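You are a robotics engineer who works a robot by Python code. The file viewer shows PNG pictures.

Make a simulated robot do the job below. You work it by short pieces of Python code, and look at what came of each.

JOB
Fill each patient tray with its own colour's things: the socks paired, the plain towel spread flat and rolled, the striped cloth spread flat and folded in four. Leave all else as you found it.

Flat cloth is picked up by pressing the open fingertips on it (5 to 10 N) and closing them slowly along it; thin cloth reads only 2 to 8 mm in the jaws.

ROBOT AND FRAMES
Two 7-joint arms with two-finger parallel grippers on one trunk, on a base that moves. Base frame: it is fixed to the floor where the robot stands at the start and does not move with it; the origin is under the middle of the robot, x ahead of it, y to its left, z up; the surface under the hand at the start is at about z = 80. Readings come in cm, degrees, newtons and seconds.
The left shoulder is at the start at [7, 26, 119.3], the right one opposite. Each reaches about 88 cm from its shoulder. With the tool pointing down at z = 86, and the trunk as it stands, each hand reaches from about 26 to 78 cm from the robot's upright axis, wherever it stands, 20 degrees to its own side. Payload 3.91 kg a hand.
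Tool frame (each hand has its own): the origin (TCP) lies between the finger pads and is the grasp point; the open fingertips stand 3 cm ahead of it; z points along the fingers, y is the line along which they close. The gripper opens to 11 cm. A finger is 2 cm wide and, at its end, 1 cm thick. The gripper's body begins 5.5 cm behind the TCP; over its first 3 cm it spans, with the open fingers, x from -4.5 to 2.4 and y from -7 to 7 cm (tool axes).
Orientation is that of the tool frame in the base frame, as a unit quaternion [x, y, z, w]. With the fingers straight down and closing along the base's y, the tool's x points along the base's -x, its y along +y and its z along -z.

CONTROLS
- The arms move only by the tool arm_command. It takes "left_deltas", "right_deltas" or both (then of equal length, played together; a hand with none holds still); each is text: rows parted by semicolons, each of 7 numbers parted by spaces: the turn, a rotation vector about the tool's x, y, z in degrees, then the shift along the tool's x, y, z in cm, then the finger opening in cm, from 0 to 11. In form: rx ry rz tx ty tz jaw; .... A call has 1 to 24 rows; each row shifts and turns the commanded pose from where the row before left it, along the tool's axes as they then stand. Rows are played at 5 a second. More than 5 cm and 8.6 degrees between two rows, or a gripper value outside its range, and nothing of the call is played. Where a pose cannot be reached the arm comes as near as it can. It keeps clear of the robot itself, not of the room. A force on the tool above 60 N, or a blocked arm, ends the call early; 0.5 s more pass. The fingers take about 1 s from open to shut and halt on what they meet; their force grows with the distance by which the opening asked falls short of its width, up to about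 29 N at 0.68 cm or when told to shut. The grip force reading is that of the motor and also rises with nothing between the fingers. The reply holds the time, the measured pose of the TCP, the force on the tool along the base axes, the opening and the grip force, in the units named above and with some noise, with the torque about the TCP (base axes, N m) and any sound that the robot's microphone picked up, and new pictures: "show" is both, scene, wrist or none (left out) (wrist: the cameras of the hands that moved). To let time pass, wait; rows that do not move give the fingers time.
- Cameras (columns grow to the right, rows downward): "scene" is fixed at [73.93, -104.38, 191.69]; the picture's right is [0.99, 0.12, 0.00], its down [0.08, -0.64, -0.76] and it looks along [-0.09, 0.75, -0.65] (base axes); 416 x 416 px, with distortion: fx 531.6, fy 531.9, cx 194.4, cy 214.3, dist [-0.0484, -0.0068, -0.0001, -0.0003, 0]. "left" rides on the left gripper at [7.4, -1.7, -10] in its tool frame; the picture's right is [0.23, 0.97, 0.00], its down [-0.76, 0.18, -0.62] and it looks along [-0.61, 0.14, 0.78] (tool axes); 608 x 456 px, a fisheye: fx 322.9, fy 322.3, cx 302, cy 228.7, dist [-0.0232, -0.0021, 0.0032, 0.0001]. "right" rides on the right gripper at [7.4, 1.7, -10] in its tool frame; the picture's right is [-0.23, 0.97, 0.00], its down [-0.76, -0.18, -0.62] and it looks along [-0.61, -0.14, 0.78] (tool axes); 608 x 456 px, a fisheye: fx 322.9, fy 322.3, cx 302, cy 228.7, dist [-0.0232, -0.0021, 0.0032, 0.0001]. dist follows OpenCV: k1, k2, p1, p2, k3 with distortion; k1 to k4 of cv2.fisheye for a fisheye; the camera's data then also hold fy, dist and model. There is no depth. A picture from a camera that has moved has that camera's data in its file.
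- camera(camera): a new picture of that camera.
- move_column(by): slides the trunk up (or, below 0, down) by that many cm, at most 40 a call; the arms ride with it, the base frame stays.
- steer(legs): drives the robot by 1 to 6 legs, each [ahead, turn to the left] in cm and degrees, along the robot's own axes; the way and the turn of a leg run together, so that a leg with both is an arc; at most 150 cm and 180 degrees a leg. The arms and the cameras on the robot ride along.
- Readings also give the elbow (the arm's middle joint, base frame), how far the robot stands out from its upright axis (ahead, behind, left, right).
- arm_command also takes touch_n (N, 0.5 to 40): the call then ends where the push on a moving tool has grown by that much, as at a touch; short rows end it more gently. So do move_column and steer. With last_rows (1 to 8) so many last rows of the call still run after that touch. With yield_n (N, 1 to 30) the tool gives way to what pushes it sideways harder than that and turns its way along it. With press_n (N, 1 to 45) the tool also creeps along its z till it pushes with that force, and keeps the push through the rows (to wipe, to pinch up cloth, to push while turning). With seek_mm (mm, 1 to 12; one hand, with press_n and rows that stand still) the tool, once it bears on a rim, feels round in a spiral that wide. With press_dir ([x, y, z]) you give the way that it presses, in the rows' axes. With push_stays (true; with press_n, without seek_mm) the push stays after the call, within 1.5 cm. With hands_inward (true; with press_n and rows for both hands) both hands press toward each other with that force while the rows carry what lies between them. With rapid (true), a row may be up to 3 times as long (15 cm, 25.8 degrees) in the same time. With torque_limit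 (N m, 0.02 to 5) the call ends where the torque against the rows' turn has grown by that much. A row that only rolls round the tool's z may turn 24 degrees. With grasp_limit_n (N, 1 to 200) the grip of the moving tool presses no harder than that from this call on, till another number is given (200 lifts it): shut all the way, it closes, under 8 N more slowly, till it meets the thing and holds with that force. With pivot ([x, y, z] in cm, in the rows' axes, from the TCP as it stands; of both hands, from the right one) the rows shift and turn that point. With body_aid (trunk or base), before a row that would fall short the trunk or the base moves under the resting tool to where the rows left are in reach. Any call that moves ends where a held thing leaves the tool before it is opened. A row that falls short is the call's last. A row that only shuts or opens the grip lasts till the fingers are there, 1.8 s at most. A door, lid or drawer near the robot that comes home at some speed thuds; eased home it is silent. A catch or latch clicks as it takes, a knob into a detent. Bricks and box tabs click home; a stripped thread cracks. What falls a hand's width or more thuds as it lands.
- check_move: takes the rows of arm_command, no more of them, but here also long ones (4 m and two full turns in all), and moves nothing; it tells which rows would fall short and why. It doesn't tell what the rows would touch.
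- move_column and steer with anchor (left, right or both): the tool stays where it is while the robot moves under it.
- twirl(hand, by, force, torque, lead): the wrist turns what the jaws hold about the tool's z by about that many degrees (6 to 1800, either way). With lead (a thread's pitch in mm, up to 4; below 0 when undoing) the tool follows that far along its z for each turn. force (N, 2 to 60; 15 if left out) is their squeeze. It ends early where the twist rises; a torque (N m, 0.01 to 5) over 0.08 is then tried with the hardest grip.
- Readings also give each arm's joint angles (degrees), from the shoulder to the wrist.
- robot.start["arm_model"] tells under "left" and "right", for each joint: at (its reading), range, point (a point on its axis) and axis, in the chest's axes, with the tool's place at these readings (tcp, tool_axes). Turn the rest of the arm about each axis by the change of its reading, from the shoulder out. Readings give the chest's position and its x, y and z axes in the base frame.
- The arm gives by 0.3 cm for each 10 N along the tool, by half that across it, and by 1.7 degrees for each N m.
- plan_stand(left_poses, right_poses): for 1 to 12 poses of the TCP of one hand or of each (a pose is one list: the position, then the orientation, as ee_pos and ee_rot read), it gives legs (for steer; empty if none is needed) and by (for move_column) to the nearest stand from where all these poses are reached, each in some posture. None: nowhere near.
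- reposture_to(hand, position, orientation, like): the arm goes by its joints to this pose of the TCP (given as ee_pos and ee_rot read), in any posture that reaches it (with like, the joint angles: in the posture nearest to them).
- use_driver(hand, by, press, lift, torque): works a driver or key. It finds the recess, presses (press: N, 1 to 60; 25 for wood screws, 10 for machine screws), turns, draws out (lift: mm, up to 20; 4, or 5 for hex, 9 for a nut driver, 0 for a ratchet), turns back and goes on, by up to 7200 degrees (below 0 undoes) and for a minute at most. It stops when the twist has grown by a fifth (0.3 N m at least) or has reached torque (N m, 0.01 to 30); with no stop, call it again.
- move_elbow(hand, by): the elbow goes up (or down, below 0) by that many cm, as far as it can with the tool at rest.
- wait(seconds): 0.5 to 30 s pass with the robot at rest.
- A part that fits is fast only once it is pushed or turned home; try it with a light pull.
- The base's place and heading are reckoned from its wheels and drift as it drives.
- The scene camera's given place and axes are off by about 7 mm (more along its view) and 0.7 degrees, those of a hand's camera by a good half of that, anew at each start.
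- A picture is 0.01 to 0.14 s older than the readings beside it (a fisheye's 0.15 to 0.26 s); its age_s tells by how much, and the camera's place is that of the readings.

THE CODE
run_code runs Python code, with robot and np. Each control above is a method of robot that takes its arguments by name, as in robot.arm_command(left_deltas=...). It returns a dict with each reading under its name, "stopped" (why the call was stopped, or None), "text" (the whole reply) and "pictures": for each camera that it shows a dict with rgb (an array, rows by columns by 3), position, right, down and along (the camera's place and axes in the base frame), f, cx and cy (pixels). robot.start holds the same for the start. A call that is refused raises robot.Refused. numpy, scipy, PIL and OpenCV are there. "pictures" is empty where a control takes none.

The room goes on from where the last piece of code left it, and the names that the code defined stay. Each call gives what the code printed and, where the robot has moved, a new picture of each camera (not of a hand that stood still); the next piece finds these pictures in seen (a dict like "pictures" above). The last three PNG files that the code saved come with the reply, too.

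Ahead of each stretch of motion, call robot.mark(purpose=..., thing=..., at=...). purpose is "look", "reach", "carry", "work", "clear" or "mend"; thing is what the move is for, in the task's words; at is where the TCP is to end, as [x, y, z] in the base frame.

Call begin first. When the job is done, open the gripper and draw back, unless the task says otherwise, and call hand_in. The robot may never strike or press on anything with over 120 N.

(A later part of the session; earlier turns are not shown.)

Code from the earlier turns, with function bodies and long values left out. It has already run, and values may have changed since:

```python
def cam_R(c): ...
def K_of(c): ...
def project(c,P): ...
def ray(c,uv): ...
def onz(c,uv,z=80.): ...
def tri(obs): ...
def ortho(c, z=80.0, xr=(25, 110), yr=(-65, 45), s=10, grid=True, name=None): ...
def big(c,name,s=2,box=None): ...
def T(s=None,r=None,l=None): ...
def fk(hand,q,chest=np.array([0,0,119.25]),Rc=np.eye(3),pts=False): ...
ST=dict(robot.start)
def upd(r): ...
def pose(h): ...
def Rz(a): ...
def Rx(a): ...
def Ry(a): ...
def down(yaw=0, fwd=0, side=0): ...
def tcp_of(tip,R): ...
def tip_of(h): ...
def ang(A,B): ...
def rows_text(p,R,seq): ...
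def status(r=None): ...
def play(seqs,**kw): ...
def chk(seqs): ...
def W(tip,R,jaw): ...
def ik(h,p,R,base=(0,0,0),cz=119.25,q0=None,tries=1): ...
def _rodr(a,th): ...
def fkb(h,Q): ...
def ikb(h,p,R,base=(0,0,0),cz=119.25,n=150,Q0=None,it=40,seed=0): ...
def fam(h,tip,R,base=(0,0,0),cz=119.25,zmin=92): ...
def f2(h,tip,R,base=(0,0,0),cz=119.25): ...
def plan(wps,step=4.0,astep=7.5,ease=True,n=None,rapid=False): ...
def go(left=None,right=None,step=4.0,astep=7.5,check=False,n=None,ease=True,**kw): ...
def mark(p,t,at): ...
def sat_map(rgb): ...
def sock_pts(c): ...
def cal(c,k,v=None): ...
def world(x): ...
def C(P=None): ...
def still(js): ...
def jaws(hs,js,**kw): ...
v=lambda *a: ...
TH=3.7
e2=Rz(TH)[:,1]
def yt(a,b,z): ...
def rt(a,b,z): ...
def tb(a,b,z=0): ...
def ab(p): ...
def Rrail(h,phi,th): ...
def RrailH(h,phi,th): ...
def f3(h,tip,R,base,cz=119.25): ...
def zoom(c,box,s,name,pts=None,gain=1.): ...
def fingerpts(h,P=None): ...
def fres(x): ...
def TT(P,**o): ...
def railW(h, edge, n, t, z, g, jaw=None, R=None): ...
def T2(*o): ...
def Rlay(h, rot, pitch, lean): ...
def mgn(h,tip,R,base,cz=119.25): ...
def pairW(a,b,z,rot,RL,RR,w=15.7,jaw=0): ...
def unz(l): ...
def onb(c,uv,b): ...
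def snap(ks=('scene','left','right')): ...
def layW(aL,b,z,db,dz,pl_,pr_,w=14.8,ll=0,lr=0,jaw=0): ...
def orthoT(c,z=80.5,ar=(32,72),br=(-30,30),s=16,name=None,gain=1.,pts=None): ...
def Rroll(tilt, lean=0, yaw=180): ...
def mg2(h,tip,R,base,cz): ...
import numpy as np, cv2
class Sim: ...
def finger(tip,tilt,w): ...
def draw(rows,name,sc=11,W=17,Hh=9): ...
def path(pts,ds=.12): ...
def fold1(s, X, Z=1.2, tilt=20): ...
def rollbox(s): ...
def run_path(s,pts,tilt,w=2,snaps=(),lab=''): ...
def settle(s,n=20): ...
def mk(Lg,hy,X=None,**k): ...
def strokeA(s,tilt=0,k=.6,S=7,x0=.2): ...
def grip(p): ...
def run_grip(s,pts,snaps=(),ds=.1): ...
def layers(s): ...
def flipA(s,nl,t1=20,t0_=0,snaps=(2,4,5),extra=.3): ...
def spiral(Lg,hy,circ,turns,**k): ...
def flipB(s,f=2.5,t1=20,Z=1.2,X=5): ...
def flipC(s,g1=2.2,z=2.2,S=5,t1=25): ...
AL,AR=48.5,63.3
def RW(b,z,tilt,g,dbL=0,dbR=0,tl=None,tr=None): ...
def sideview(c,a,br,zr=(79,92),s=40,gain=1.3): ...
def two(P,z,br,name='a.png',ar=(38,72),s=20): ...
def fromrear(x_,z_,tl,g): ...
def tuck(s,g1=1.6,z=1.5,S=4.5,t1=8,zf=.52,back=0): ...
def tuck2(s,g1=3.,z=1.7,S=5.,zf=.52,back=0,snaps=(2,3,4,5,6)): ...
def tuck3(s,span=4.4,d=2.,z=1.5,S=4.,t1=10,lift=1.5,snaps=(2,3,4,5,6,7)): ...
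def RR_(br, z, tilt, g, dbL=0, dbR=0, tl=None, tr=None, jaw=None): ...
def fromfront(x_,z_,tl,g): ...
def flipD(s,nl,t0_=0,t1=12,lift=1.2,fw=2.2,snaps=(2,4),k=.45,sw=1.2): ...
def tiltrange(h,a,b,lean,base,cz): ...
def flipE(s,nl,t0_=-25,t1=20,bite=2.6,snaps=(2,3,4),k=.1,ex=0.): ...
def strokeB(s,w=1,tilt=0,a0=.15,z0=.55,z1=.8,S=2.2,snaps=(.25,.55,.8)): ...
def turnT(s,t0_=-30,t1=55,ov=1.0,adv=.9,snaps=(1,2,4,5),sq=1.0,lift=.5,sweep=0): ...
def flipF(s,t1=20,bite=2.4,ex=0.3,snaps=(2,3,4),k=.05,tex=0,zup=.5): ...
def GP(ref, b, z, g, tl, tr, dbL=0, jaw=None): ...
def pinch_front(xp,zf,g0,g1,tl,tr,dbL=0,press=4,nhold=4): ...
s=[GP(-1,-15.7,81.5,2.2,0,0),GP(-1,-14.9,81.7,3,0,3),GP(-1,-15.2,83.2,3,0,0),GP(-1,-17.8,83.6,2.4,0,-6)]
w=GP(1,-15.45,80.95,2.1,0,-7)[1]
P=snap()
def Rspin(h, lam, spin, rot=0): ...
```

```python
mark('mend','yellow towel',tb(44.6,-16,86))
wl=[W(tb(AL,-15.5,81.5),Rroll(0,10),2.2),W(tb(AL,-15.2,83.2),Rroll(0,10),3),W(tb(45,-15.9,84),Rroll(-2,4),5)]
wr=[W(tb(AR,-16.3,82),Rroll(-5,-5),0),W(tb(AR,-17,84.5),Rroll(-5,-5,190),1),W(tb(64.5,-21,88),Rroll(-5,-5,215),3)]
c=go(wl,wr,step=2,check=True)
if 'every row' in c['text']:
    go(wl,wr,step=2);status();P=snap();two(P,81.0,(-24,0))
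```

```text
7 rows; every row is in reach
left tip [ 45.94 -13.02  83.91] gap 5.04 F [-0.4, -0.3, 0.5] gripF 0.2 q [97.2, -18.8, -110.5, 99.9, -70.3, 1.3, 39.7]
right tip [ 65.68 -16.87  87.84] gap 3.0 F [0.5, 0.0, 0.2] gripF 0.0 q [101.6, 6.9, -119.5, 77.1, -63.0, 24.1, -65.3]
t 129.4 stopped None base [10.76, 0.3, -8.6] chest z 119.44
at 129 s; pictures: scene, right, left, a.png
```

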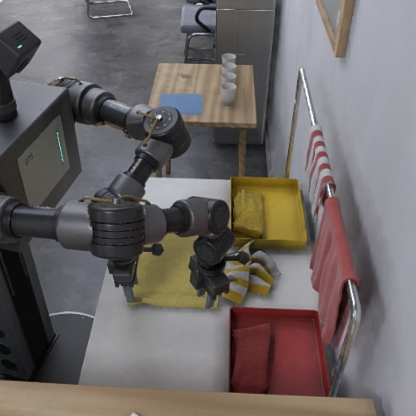

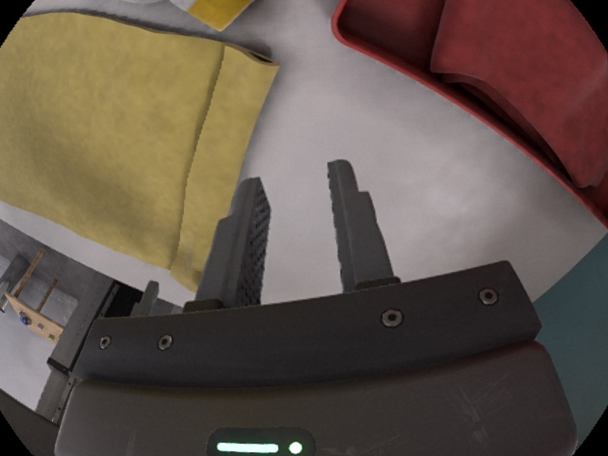

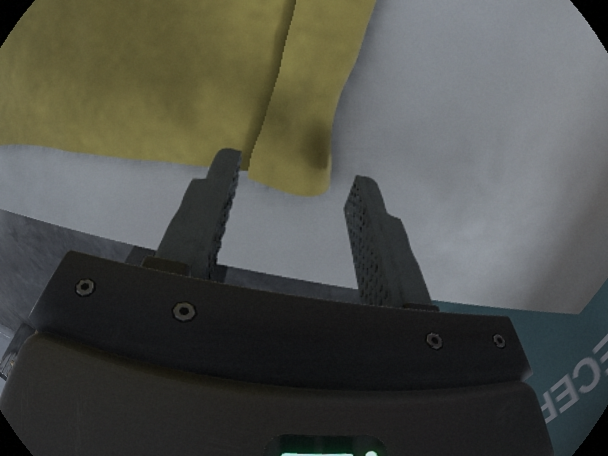

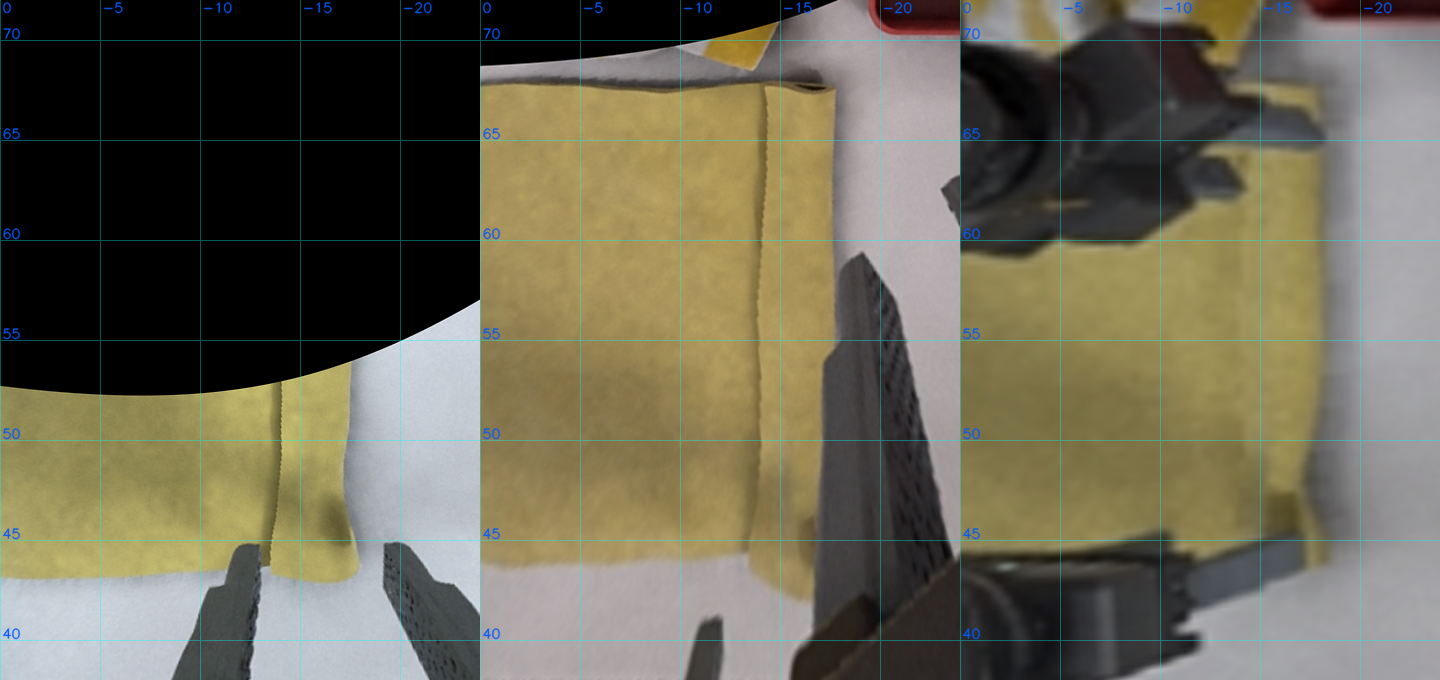

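```python
w=W(tb(44.7,-15.7,80.65),Rroll(-3,2),5.4)
mark('reach','yellow towel',w[0]);go([w],None,step=2)
mark('work','yellow towel',w[0])
jaws(['left'],[5.4]*4,press_n=4);status()
jaws(['left'],[2.7,0],press_n=4);status()
P=snap(('left','right'));zoom(P['left'],(180,40,400,300),4,'b.png',None,1.6);zoom(P['right'],(60,160,260,340),5,'c.png',None,1.4);
```

```text
left tip [ 45.7  -12.66  80.27] gap 5.34 F [-0.5, -0.5, 1.7] gripF 0.1 q [92.7, -19.4, -114.1, 96.1, -68.8, 0.1, 37.2]
right tip [ 65.68 -16.85  87.83] gap 3.0 F [0.4, -0.1, 0.2] gripF 0.1 q [101.6, 6.9, -119.5, 77.1, -63.0, 24.1, -65.3]
t 131.4 stopped None base [10.76, 0.3, -8.6] chest z 119.44
left tip [ 45.63 -12.67  80.35] gap 0.75 F [-0.3, 0.8, 4.0] gripF 23.4 q [92.7, -19.5, -114.0, 96.1, -69.0, 0.2, 37.3]
right tip [ 65.67 -16.83  87.83] gap 3.0 F [0.6, 0.0, 0.2] gripF 0.1 q [101.6, 6.9, -119.5, 77.1, -63.0, 24.1, -65.3]
t 133.2 stopped None base [10.76, 0.3, -8.6] chest z 119.44
at 133 s; pictures: scene, left, b.png, c.png
```

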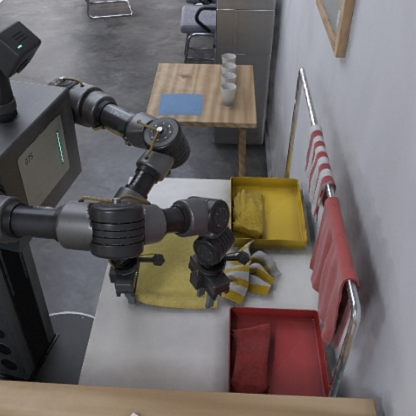

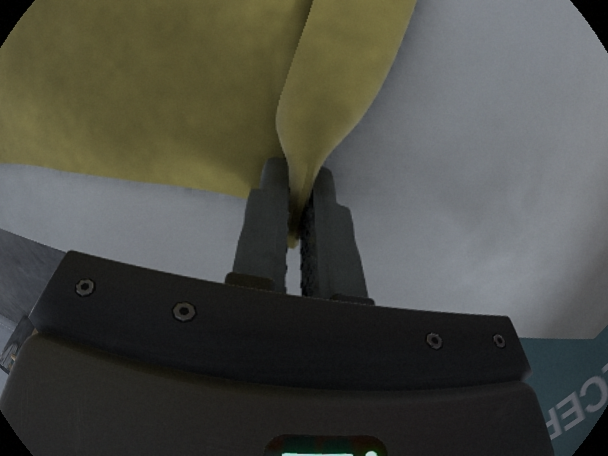

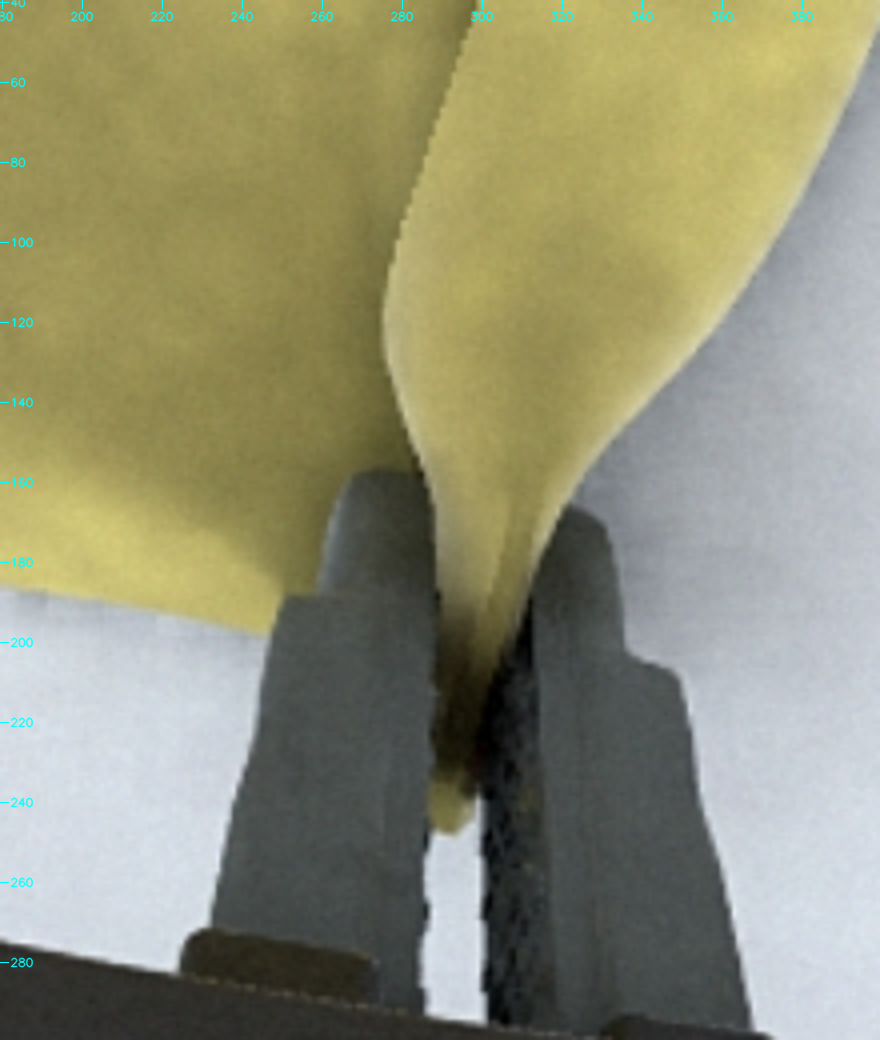

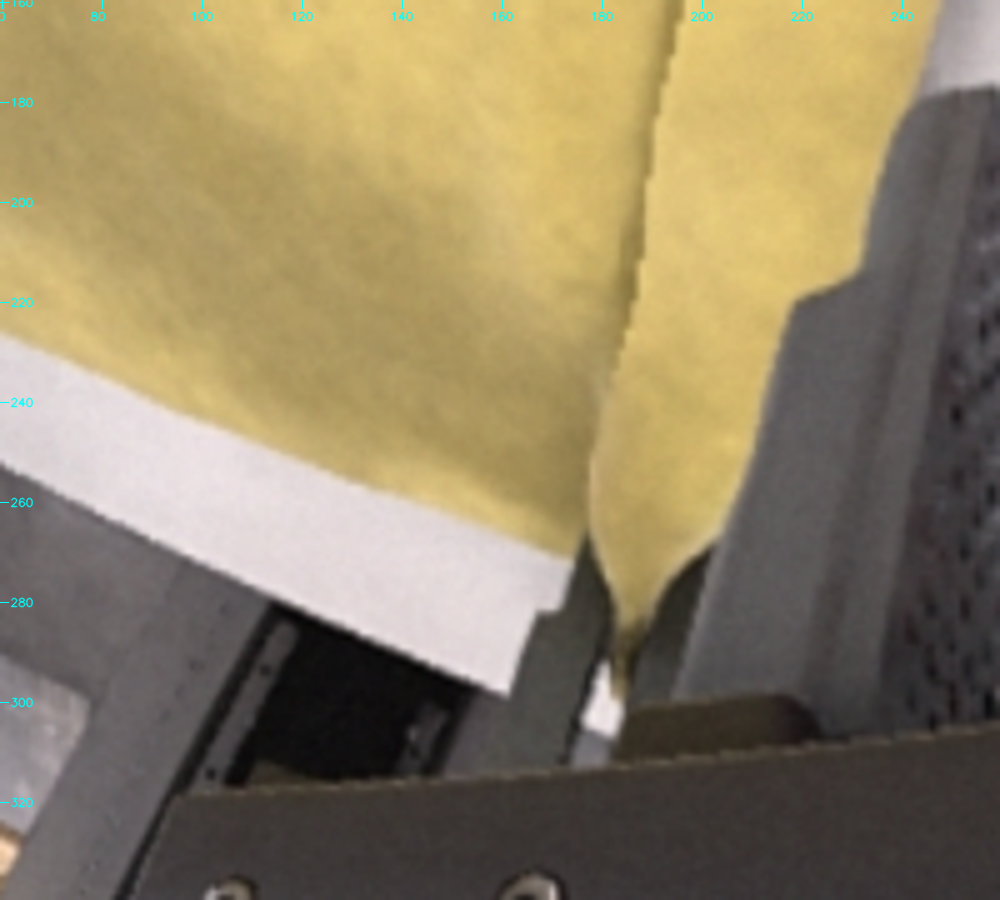

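```python
wl=[W(tb(44.7,-15.5,81.4),Rroll(24,2),0)];wr=[W(tb(66,-17,86.5),Rroll(0,-3,300),5.4)]
c=go(wl,wr,astep=8,check=True)
if 'every row' in c['text']:
    mark('reach','yellow towel',tb(66.6,-16,83.3));go(wl,wr,astep=8);status()
    r=upd(robot.steer(legs=[[0,14]],anchor='both'));status()
    for yw in(335,342,350):
        go(None,[W(tb(66.5,-16,80.6),Rroll(-2,-2,yw),5.4)],check=True)
```

```text
12 rows; every row is in reach
left tip [ 45.62 -12.59  81.24] gap 0.73 F [-0.5, -0.4, -0.3] gripF 22.0 q [87.3, -0.4, -111.8, 117.5, -52.2, -27.9, 31.9]
right tip [ 66.94 -12.72  86.45] gap 5.3 F [0.2, -0.3, 0.6] gripF 0.1 q [105.2, -4.9, -131.7, 73.7, -53.0, 28.5, -141.1]
t 136.2 stopped None base [10.76, 0.3, -8.6] chest z 119.18
left tip [ 45.5  -12.73  81.21] gap 0.73 F [-0.4, -0.6, -0.3] gripF 22.6 q [86.4, -11.7, -110.1, 105.8, -50.1, -19.7, 19.6]
right tip [ 66.92 -13.03  86.52] gap 5.3 F [0.5, 0.0, 0.6] gripF 0.1 q [108.1, 16.1, -131.8, 93.6, -53.0, 17.8, -132.7]
t 139.0 stopped None base [10.76, -0.17, 5.4] chest z 119.25
6 rows; every row is in reach
7 rows; every row is in reach
8 rows; right hand would fall short: row 8 (row 8: joint 3, 7 at its end (1 is at the shoulder); short by 0.5 cm and 4.0 degrees; another posture of the arm reaches the last pose; with body_aid the robot looks for a place from which the rows are in reach)
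at 139 s; pictures: scene, right, left
```

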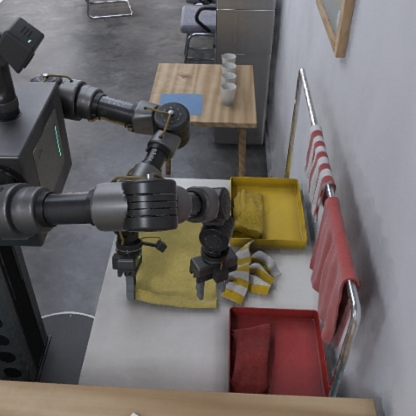

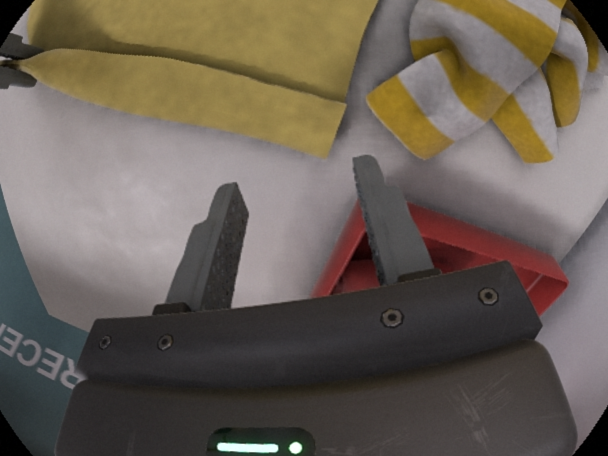

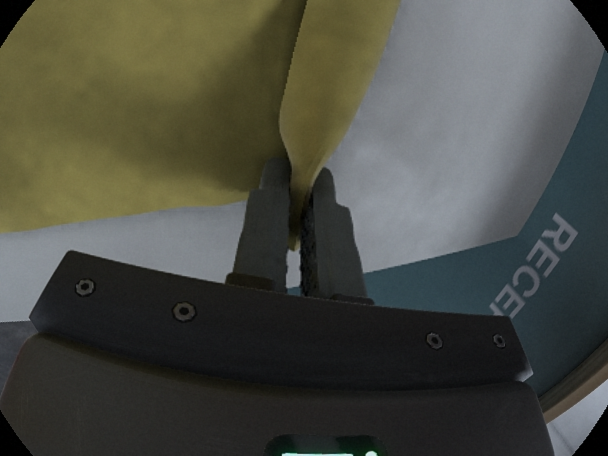

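```python
P=snap();two(P,80.9,(-24,0))
print(ab(onz(P['right'],[(346,103),(328,158)],80.9)))
```

```text
[[ 67.66 -14.21  80.9 ]
 [ 67.85 -17.96  80.9 ]]
at 139 s; pictures: a.png
```

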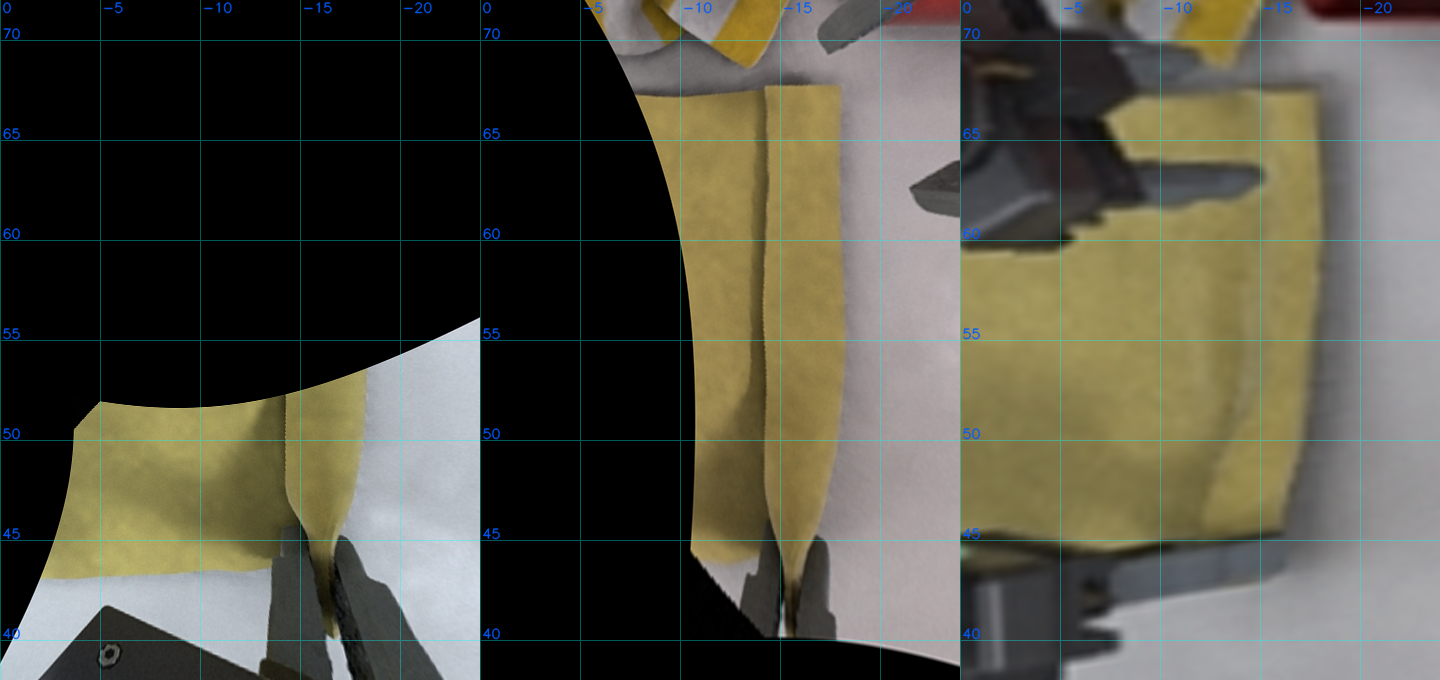

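```python
w=W(tb(65.8,-16.1,80.6),Rroll(-2,-1,341),5.6)
mark('reach','yellow towel',w[0]);go(None,[W(tb(65.8,-16.1,83),Rroll(-2,-1,341),5.6),w],step=2.5,astep=8)
mark('work','yellow towel',w[0])
jaws(['right'],[5.6]*4,press_n=4);jaws(['right'],[2.8,0],press_n=4);status()
def carryW(a,b,z,rot,w,RL,RR):return pairW(a,b,z,rot,RL,RR,w)
def Rv(h,rot,lam,side=0):
    # hands along the band, dipping by lam; side: extra lean about the band's axis
    return Rz(TH+rot)@Ry(-side)@Rz(-TH-rot)@Rspin(h,lam,0,rot)
seq=[carryW(55.3,-12,92,86,20.8,Rv('left',86,86,-22),Rv('right',72,88,5)),
     carryW(56,-6,106,70,20.4,Rv('left',70,78,-18),Rv('right',60,80,18)),
     carryW(61,-1,118,35,19.8,Rv('left',35,66,0),Rv('right',32,68,22)),
     carryW(73,1,121.5,0,19.4,Rv('left',0,63,15),Rv('right',0,63,15))]
wl,wr=unz(seq)
print(ang(pose('left')[1],wl[0][1]),ang(pose('right')[1],wr[0][1]))
c=go(wl,wr,step=3.5,check=True)
if 'every row' in c['text'] and ST['right_finger_gap']>.4:
    mark('carry','yellow towel',wl[-1][0]);go(wl,wr,step=3.5);status()
```

```text
left tip [ 45.5  -12.71  81.22] gap 0.73 F [-0.5, -0.8, -0.4] gripF 22.2 q [86.4, -11.6, -110.1, 105.8, -50.1, -19.7, 19.7]
right tip [ 66.7  -11.79  80.32] gap 0.75 F [0.1, 0.9, 3.8] gripF 17.5 q [101.3, 15.2, -133.6, 91.7, -47.1, 11.1, -173.2]
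t 144.6 stopped None base [10.76, -0.17, 5.3] chest z 119.19
3.892705453544534 3.291460669896405
20 rows; every row is in reach
left tip [ 72.22  15.36 121.45] gap 0.7 F [-0.2, -0.7, -0.7] gripF 21.7 q [127.2, 21.8, -105.1, 76.7, -61.8, 36.8, -115.8]
right tip [ 73.5   -3.83 121.21] gap 0.72 F [0.5, -0.2, 0.0] gripF 16.0 q [129.1, 22.9, -107.4, 80.7, -59.7, 35.1, -109.9]
t 149.1 stopped None base [10.76, -0.17, 5.3] chest z 119.3
at 149 s; pictures: scene, right, left
```

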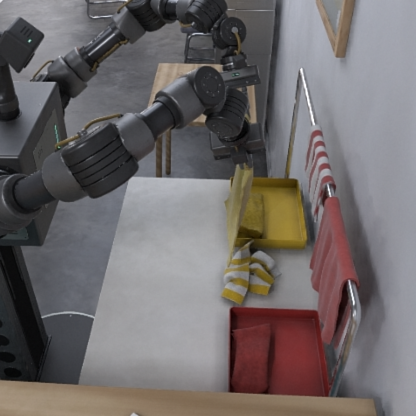

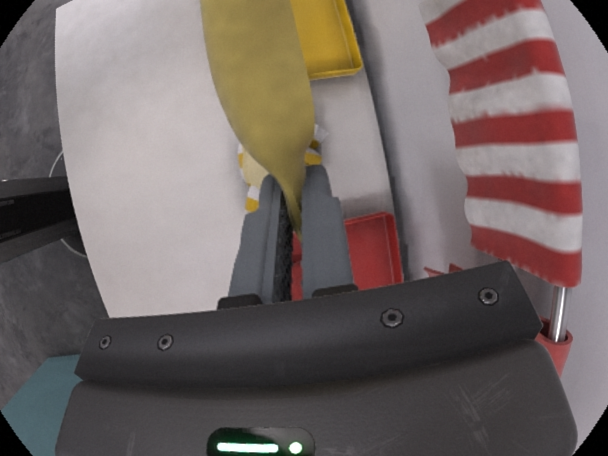

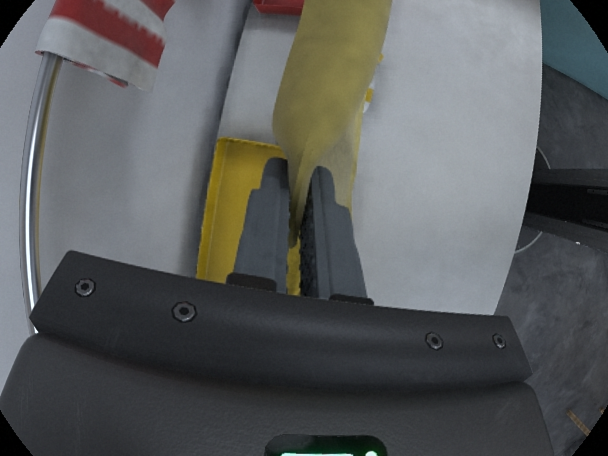

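```python
def SP(a,b,z,w,lam,spin,jaw=0,spR=None,lamR=None):
    return W(tb(a,b+w/2,z),Rspin('left',lam,spin),jaw),W(tb(a,b-w/2,z),Rspin('right',lam if lamR is None else lamR,spin if spR is None else spR),jaw)
def tens():return round((np.array(ST['right_wrist_force'])@e2-np.array(ST['left_wrist_force'])@e2)/2,1)
mark('work','yellow towel',tb(63,10,118))
go(*unz([SP(66,1,120,18.4,36,0)]),step=3,astep=6);print(tens());status()
if tens()<5:
    go(*unz([SP(63,1,119,17.8,15,0)]),step=3,astep=6);print(tens());status()
P=snap();zoom(P['scene'],(140,60,290,260),6,'a.png',None,1.3);
```

```text
2.9
left tip [ 65.15  14.36 119.99] gap 0.69 F [-0.6, -3.9, -0.6] gripF 21.6 q [110.9, 39.5, -87.6, 93.0, -49.4, 41.7, -100.7]
right tip [ 66.3   -3.84 120.06] gap 0.72 F [0.2, 2.0, -0.2] gripF 16.7 q [112.7, 41.9, -90.3, 97.6, -44.8, 38.5, -94.7]
t 152.1 stopped None base [10.76, -0.17, 5.3] chest z 119.3
6.1
left tip [ 62.22  13.83 119.04] gap 0.69 F [-0.5, -7.1, -0.9] gripF 20.7 q [91.8, 49.7, -76.4, 105.4, -29.3, 36.6, -94.7]
right tip [ 63.44  -3.69 118.95] gap 0.72 F [0.2, 5.1, -0.1] gripF 16.0 q [94.8, 52.1, -81.4, 109.4, -24.3, 32.0, -91.3]
t 153.9 stopped None base [10.76, -0.17, 5.3] chest z 119.3
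at 156 s; pictures: scene, right, left, a.png
```

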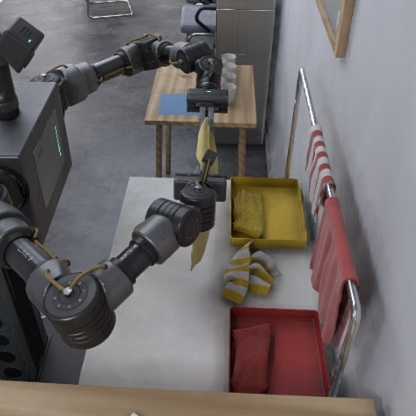

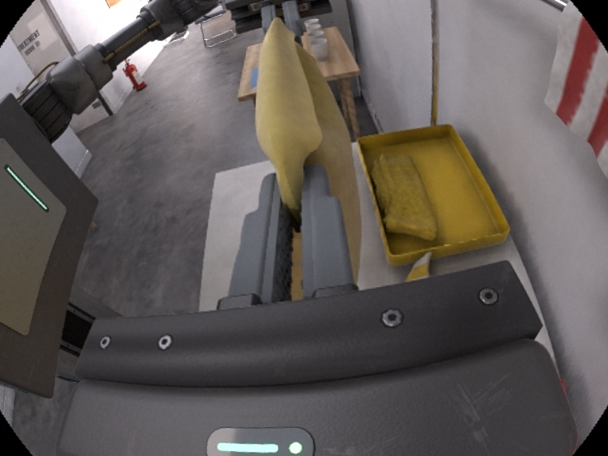

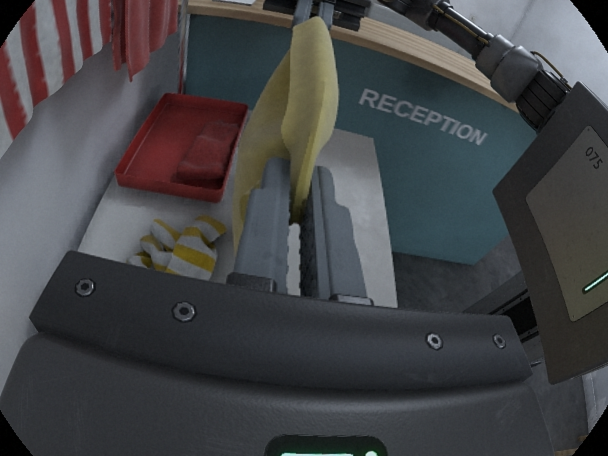

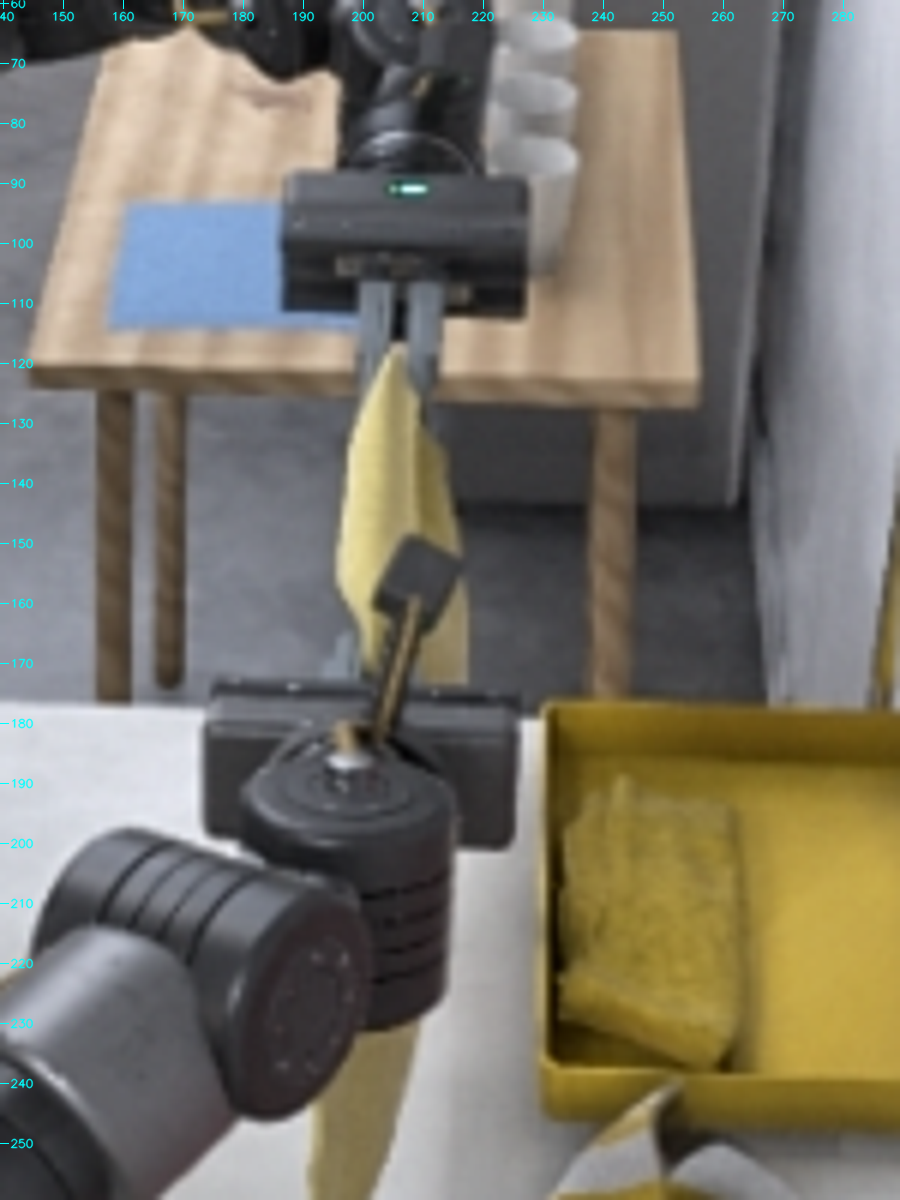

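```python
seq=[SP(63.5,1,118.5,17.1,13,40),SP(64.5,1,117,17.1,12,110),SP(66,1,114.5,17.1,12,180),SP(67,1,112,17.1,12,250)]
c=go(*unz(seq),astep=14,rapid=True,check=True)
if 'every row' in c['text']:
    mark('work','yellow towel',seq[-1][0][0]);go(*unz(seq),astep=14,rapid=True);print(tens());status()
    P=snap();zoom(P['scene'],(140,90,290,290),6,'a.png',None,1.3);
```

```text
19 rows; every row is in reach
1.9
left tip [ 66.29  14.   111.99] gap 0.64 F [-0.4, -3.2, -0.6] gripF 20.2 q [67.5, 39.1, -46.3, 93.5, -55.7, 33.0, 132.4]
right tip [ 67.39  -3.34 112.01] gap 0.7 F [0.7, 0.7, 0.0] gripF 16.2 q [70.4, 44.4, -55.6, 99.1, -43.4, 31.7, 139.6]
t 160.7 stopped None base [10.76, -0.17, 5.3] chest z 119.22
at 163 s; pictures: scene, right, left, a.png
```

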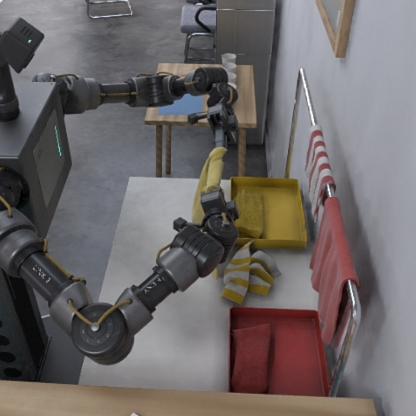

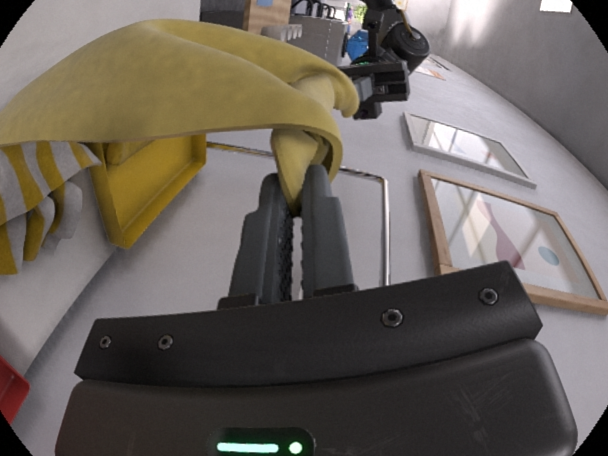

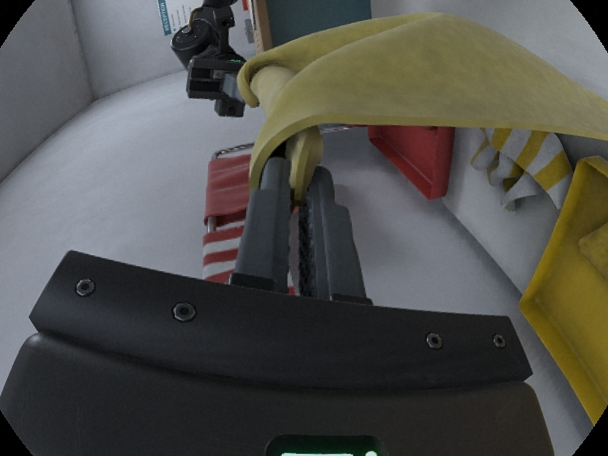

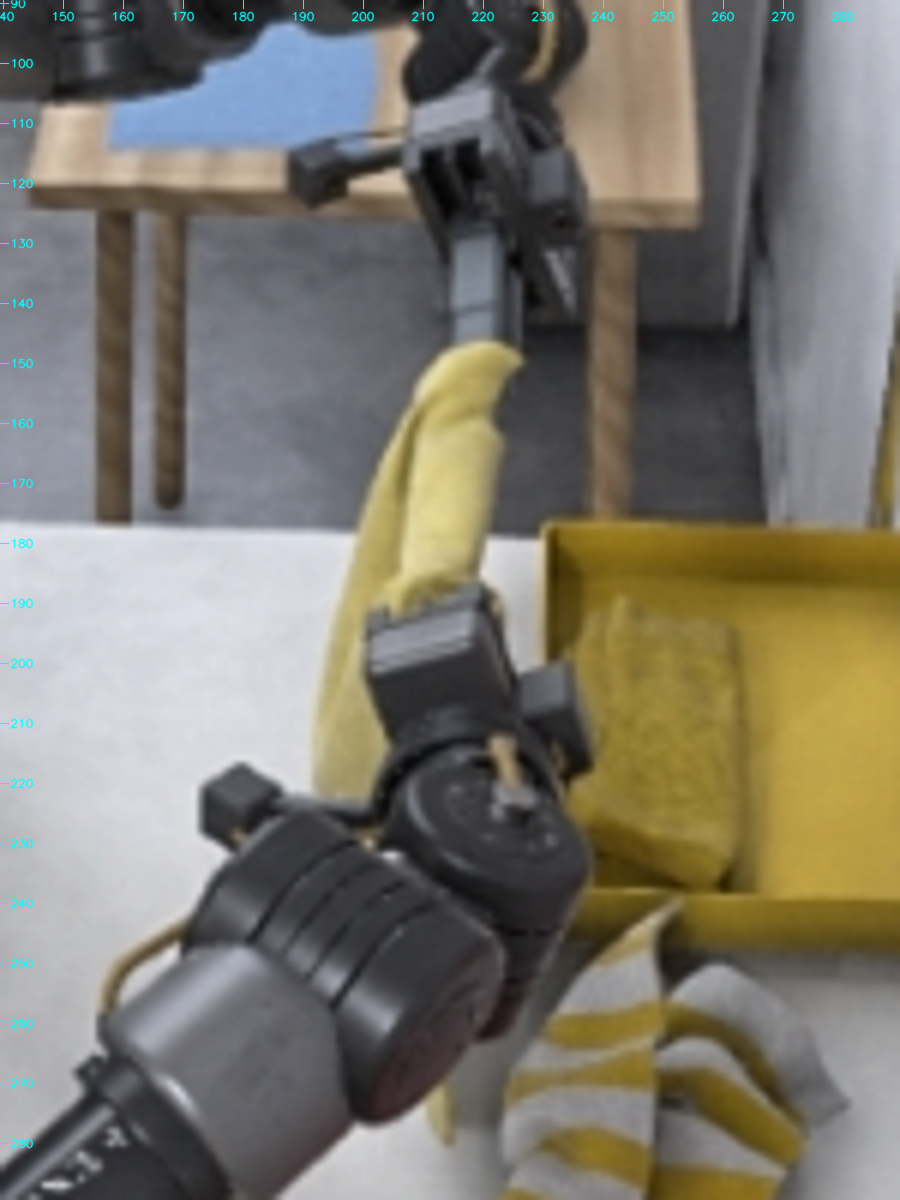

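```python
print(ab(ST['right_elbow']),ab(ST['left_elbow']))
print('counter',ab(onz(P['scene'],[(5,381),(200,388),(370,398)],106.6)).tolist())
for hd in(5.3,15):
  for a_,bc,z_,lam in((42,1,83,38),(42,8,83,38),(42,14,83,38),(54,8,96,15),(54,14,96,15)):
    o=''
    for h,s in(('right',-1),('left',1)):
        R=Rspin(h,lam,0);Q,mg,E=ikb(h,tcp_of(tb(a_,bc+s*9,z_),R),R,(10.76,-.17,hd),119.3,n=300)
        sel=(Q[:,2]<0)&(np.abs(Q[:,5])<100)&(Q[:,0]>-40)
        if not sel.any():o+=' none';continue
        Es=ab(E[sel]);k=np.argmax(s*Es[:,1]);o+=f' {h} elbow {np.round(Es[k]).tolist()} q{np.round(Q[sel][k]).astype(int).tolist()}'
    print(hd,a_,bc,z_,o)
```

```text
[ 46.87 -50.03 111.2 ] [ 45.64  48.76 109.4 ]
counter [[29.55, -58.3, 106.6], [64.82, -57.63, 106.6], [94.83, -58.23, 106.6]]
5.3 42 1 83  right elbow [39.0, -55.0, 104.0] q[52, 53, -89, 135, -30, -16, -125] left elbow [35.0, 55.0, 105.0] q[54, 56, -90, 133, -32, -9, -127]
5.3 42 8 83  right elbow [44.0, -48.0, 101.0] q[54, 40, -90, 133, -32, -25, -118] left elbow [31.0, 59.0, 110.0] q[57, 67, -94, 130, -29, 3, -134]
5.3 42 14 83  right elbow [46.0, -42.0, 98.0] q[52, 30, -88, 129, -36, -30, -114] left elbow [27.0, 61.0, 112.0] q[57, 75, -92, 126, -31, 13, -140]
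5.3 54 8 96  right elbow [45.0, -51.0, 108.0] q[66, 46, -90, 121, -13, 8, -116] left elbow [34.0, 59.0, 113.0] q[71, 65, -95, 114, -15, 35, -123]
5.3 54 14 96  right elbow [48.0, -46.0, 106.0] q[66, 37, -89, 118, -14, 1, -115] left elbow [31.0, 60.0, 114.0] q[70, 70, -92, 109, -20, 45, -127]
15 42 1 83  right elbow [40.0, -55.0, 104.0] q[34, 64, -74, 141, -28, -19, -129] left elbow [34.0, 55.0, 106.0] q[64, 44, -97, 126, -32, -3, -126]
15 42 8 83  right elbow [45.0, -48.0, 99.0] q[39, 50, -77, 139, -33, -30, -121] left elbow [29.0, 59.0, 109.0] q[68, 54, -101, 124, -32, 7, -132]
15 42 14 83  right elbow [48.0, -42.0, 97.0] q[43, 39, -80, 136, -36, -36, -115] left elbow [26.0, 61.0, 112.0] q[71, 61, -103, 120, -33, 16, -138]
15 54 8 96  right elbow [47.0, -52.0, 108.0] q[57, 59, -82, 128, -12, 4, -118] left elbow [33.0, 58.0, 113.0] q[77, 50, -100, 106, -15, 39, -121]
15 54 14 96  right elbow [50.0, -47.0, 105.0] q[57, 50, -81, 127, -14, -4, -116] left elbow [30.0, 59.0, 114.0] q[78, 55, -99, 101, -19, 48, -125]
at 163 s; pictures: none, as the robot has not moved
```

```python
seq=[SP(67.5,8,111,17.2,13,256),SP(66,11,107.5,17.2,14,262),SP(54,11,95.5,17.2,20,280),SP(45,11,87,17.2,31,295),SP(41.5,11,83,17.0,38,300)]
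c=go(*unz(seq),step=3.2,check=True)
if 'every row' in c['text']:
    mark('work','yellow towel',seq[-1][0][0]);go(*unz(seq),step=3.2);print(tens(),ab(ST['right_elbow']));status()
    P=snap();zoom(P['scene'],(100,150,260,290),6,'a.png',None,1.3);
```

```text
16 rows; right hand would fall short: row 14, 15 (row 14: joint 5, 7 at its end (1 is at the shoulder); short by 2.7 cm and 5.0 degrees; the last pose is in reach with the trunk moved by -5.0 cm; with body_aid the robot looks for a place from which the rows are in reach)
at 163 s; pictures: scene
```

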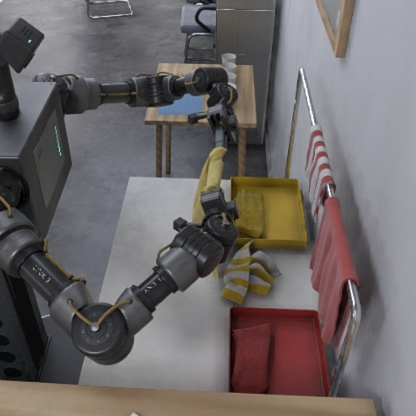

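```python
seq=[SP(67.8,8,111,17.2,13,254),SP(66.5,11,107.5,17.2,14,258),SP(55,11,95.5,17.2,20,270),SP(46,11,87,17.2,31,280),SP(42.5,11,83,17.0,38,282)]
c=go(*unz(seq),step=3.2,check=True)
if 'every row' in c['text']:
    mark('work','yellow towel',seq[-1][0][0]);go(*unz(seq),step=3.2);print(tens(),ab(ST['right_elbow']));status()
    P=snap();zoom(P['scene'],(100,150,260,290),6,'a.png',None,1.3);
```

```text
16 rows; every row is in reach
0.8 [ 42.52 -44.24  96.1 ]
left tip [41.06 22.18 83.08] gap 0.64 F [-0.5, -1.6, -0.5] gripF 20.0 q [26.6, 65.6, -50.4, 128.8, -48.7, 6.2, 145.4]
right tip [42.1   5.07 83.04] gap 0.7 F [0.9, 0.1, -0.1] gripF 15.4 q [44.1, 34.1, -74.6, 130.8, -46.1, -26.6, 166.1]
t 166.4 stopped None base [10.76, -0.17, 5.3] chest z 119.17
at 166 s; pictures: scene, right, left, a.png
```

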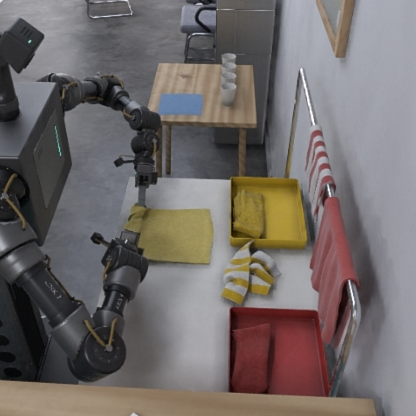

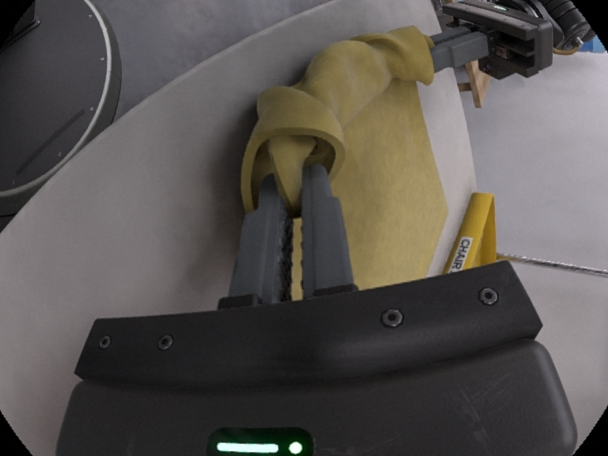

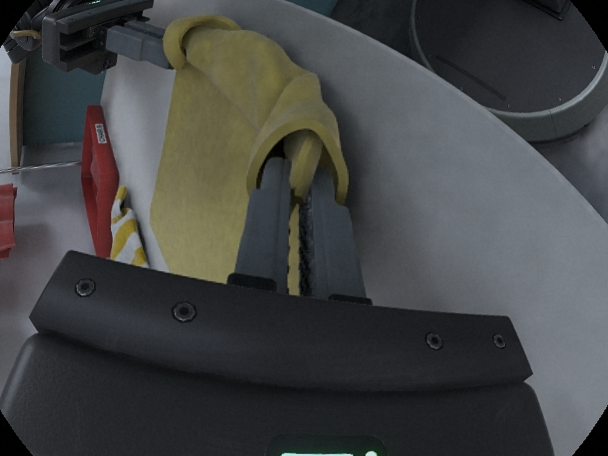

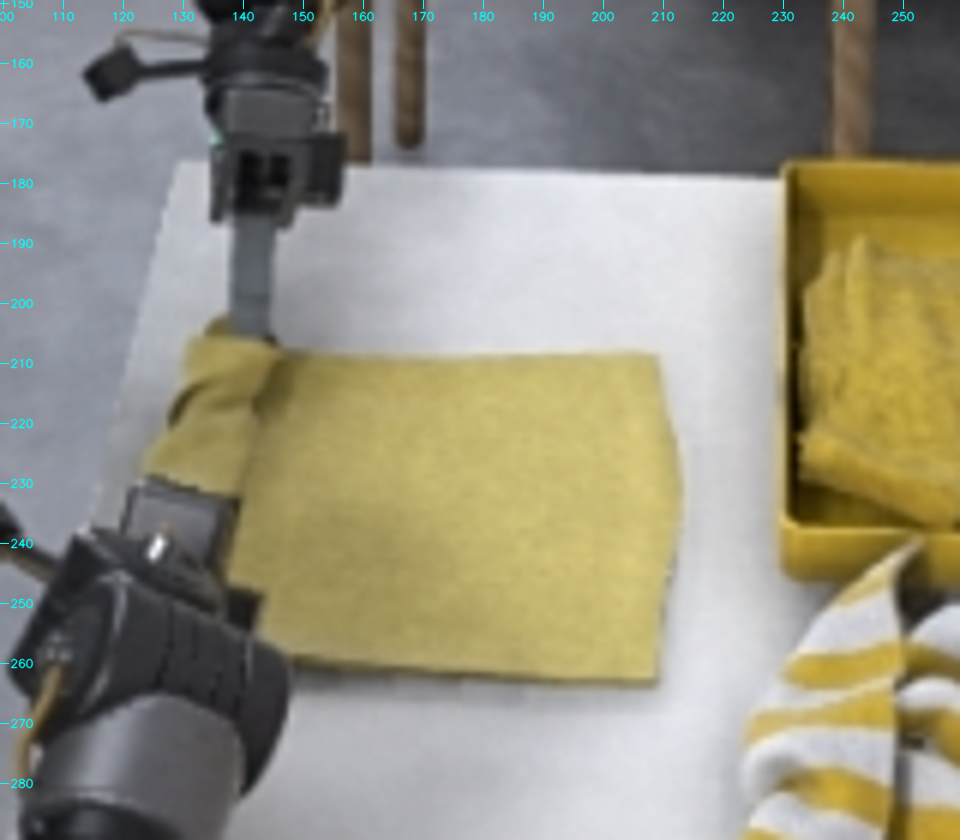

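```python
mark('work','yellow towel',tb(42.5,27,89))
s1=[SP(42.5,11,82.7,17.6,38,282,1.7),SP(42.5,11,83.3,23,38,282,1.7),SP(42.5,11,85.5,28,38,275,1.7)]
s2=[SP(43,11,87,30,38,200,3),SP(43,11,87,30,36,110,5),SP(43,11,87,30,32,50,6.5),SP(43,11,86,30,28,0,7)]
c=go(*unz(s1+s2),astep=14,rapid=True,check=True)
if 'every row' in c['text']:
    go(*unz(s1),step=1.5);go(*unz(s2),astep=20,rapid=True);status();print(ab(ST['right_elbow']))
    P=snap();two(P,81.5,(-6,28),ar=(33,71),s=16);zoom(P['scene'],(100,150,260,290),6,'b.png',None,1.3)
```

```text
23 rows; every row is in reach
left tip [41.2  28.73 85.98] gap 6.94 F [-0.6, -2.0, -0.5] gripF 0.1 q [25.4, 76.4, -52.8, 120.1, -38.9, 29.0, -144.9]
right tip [43.19 -1.2  86.  ] gap 6.9 F [0.7, 0.0, 0.3] gripF 0.0 q [31.7, 48.0, -60.2, 133.2, -40.4, -10.5, -127.3]
t 171.7 stopped None base [10.76, -0.17, 5.3] chest z 119.24
[ 34.91 -52.06  96.8 ]
at 172 s; pictures: scene, right, left, a.png, b.png
```

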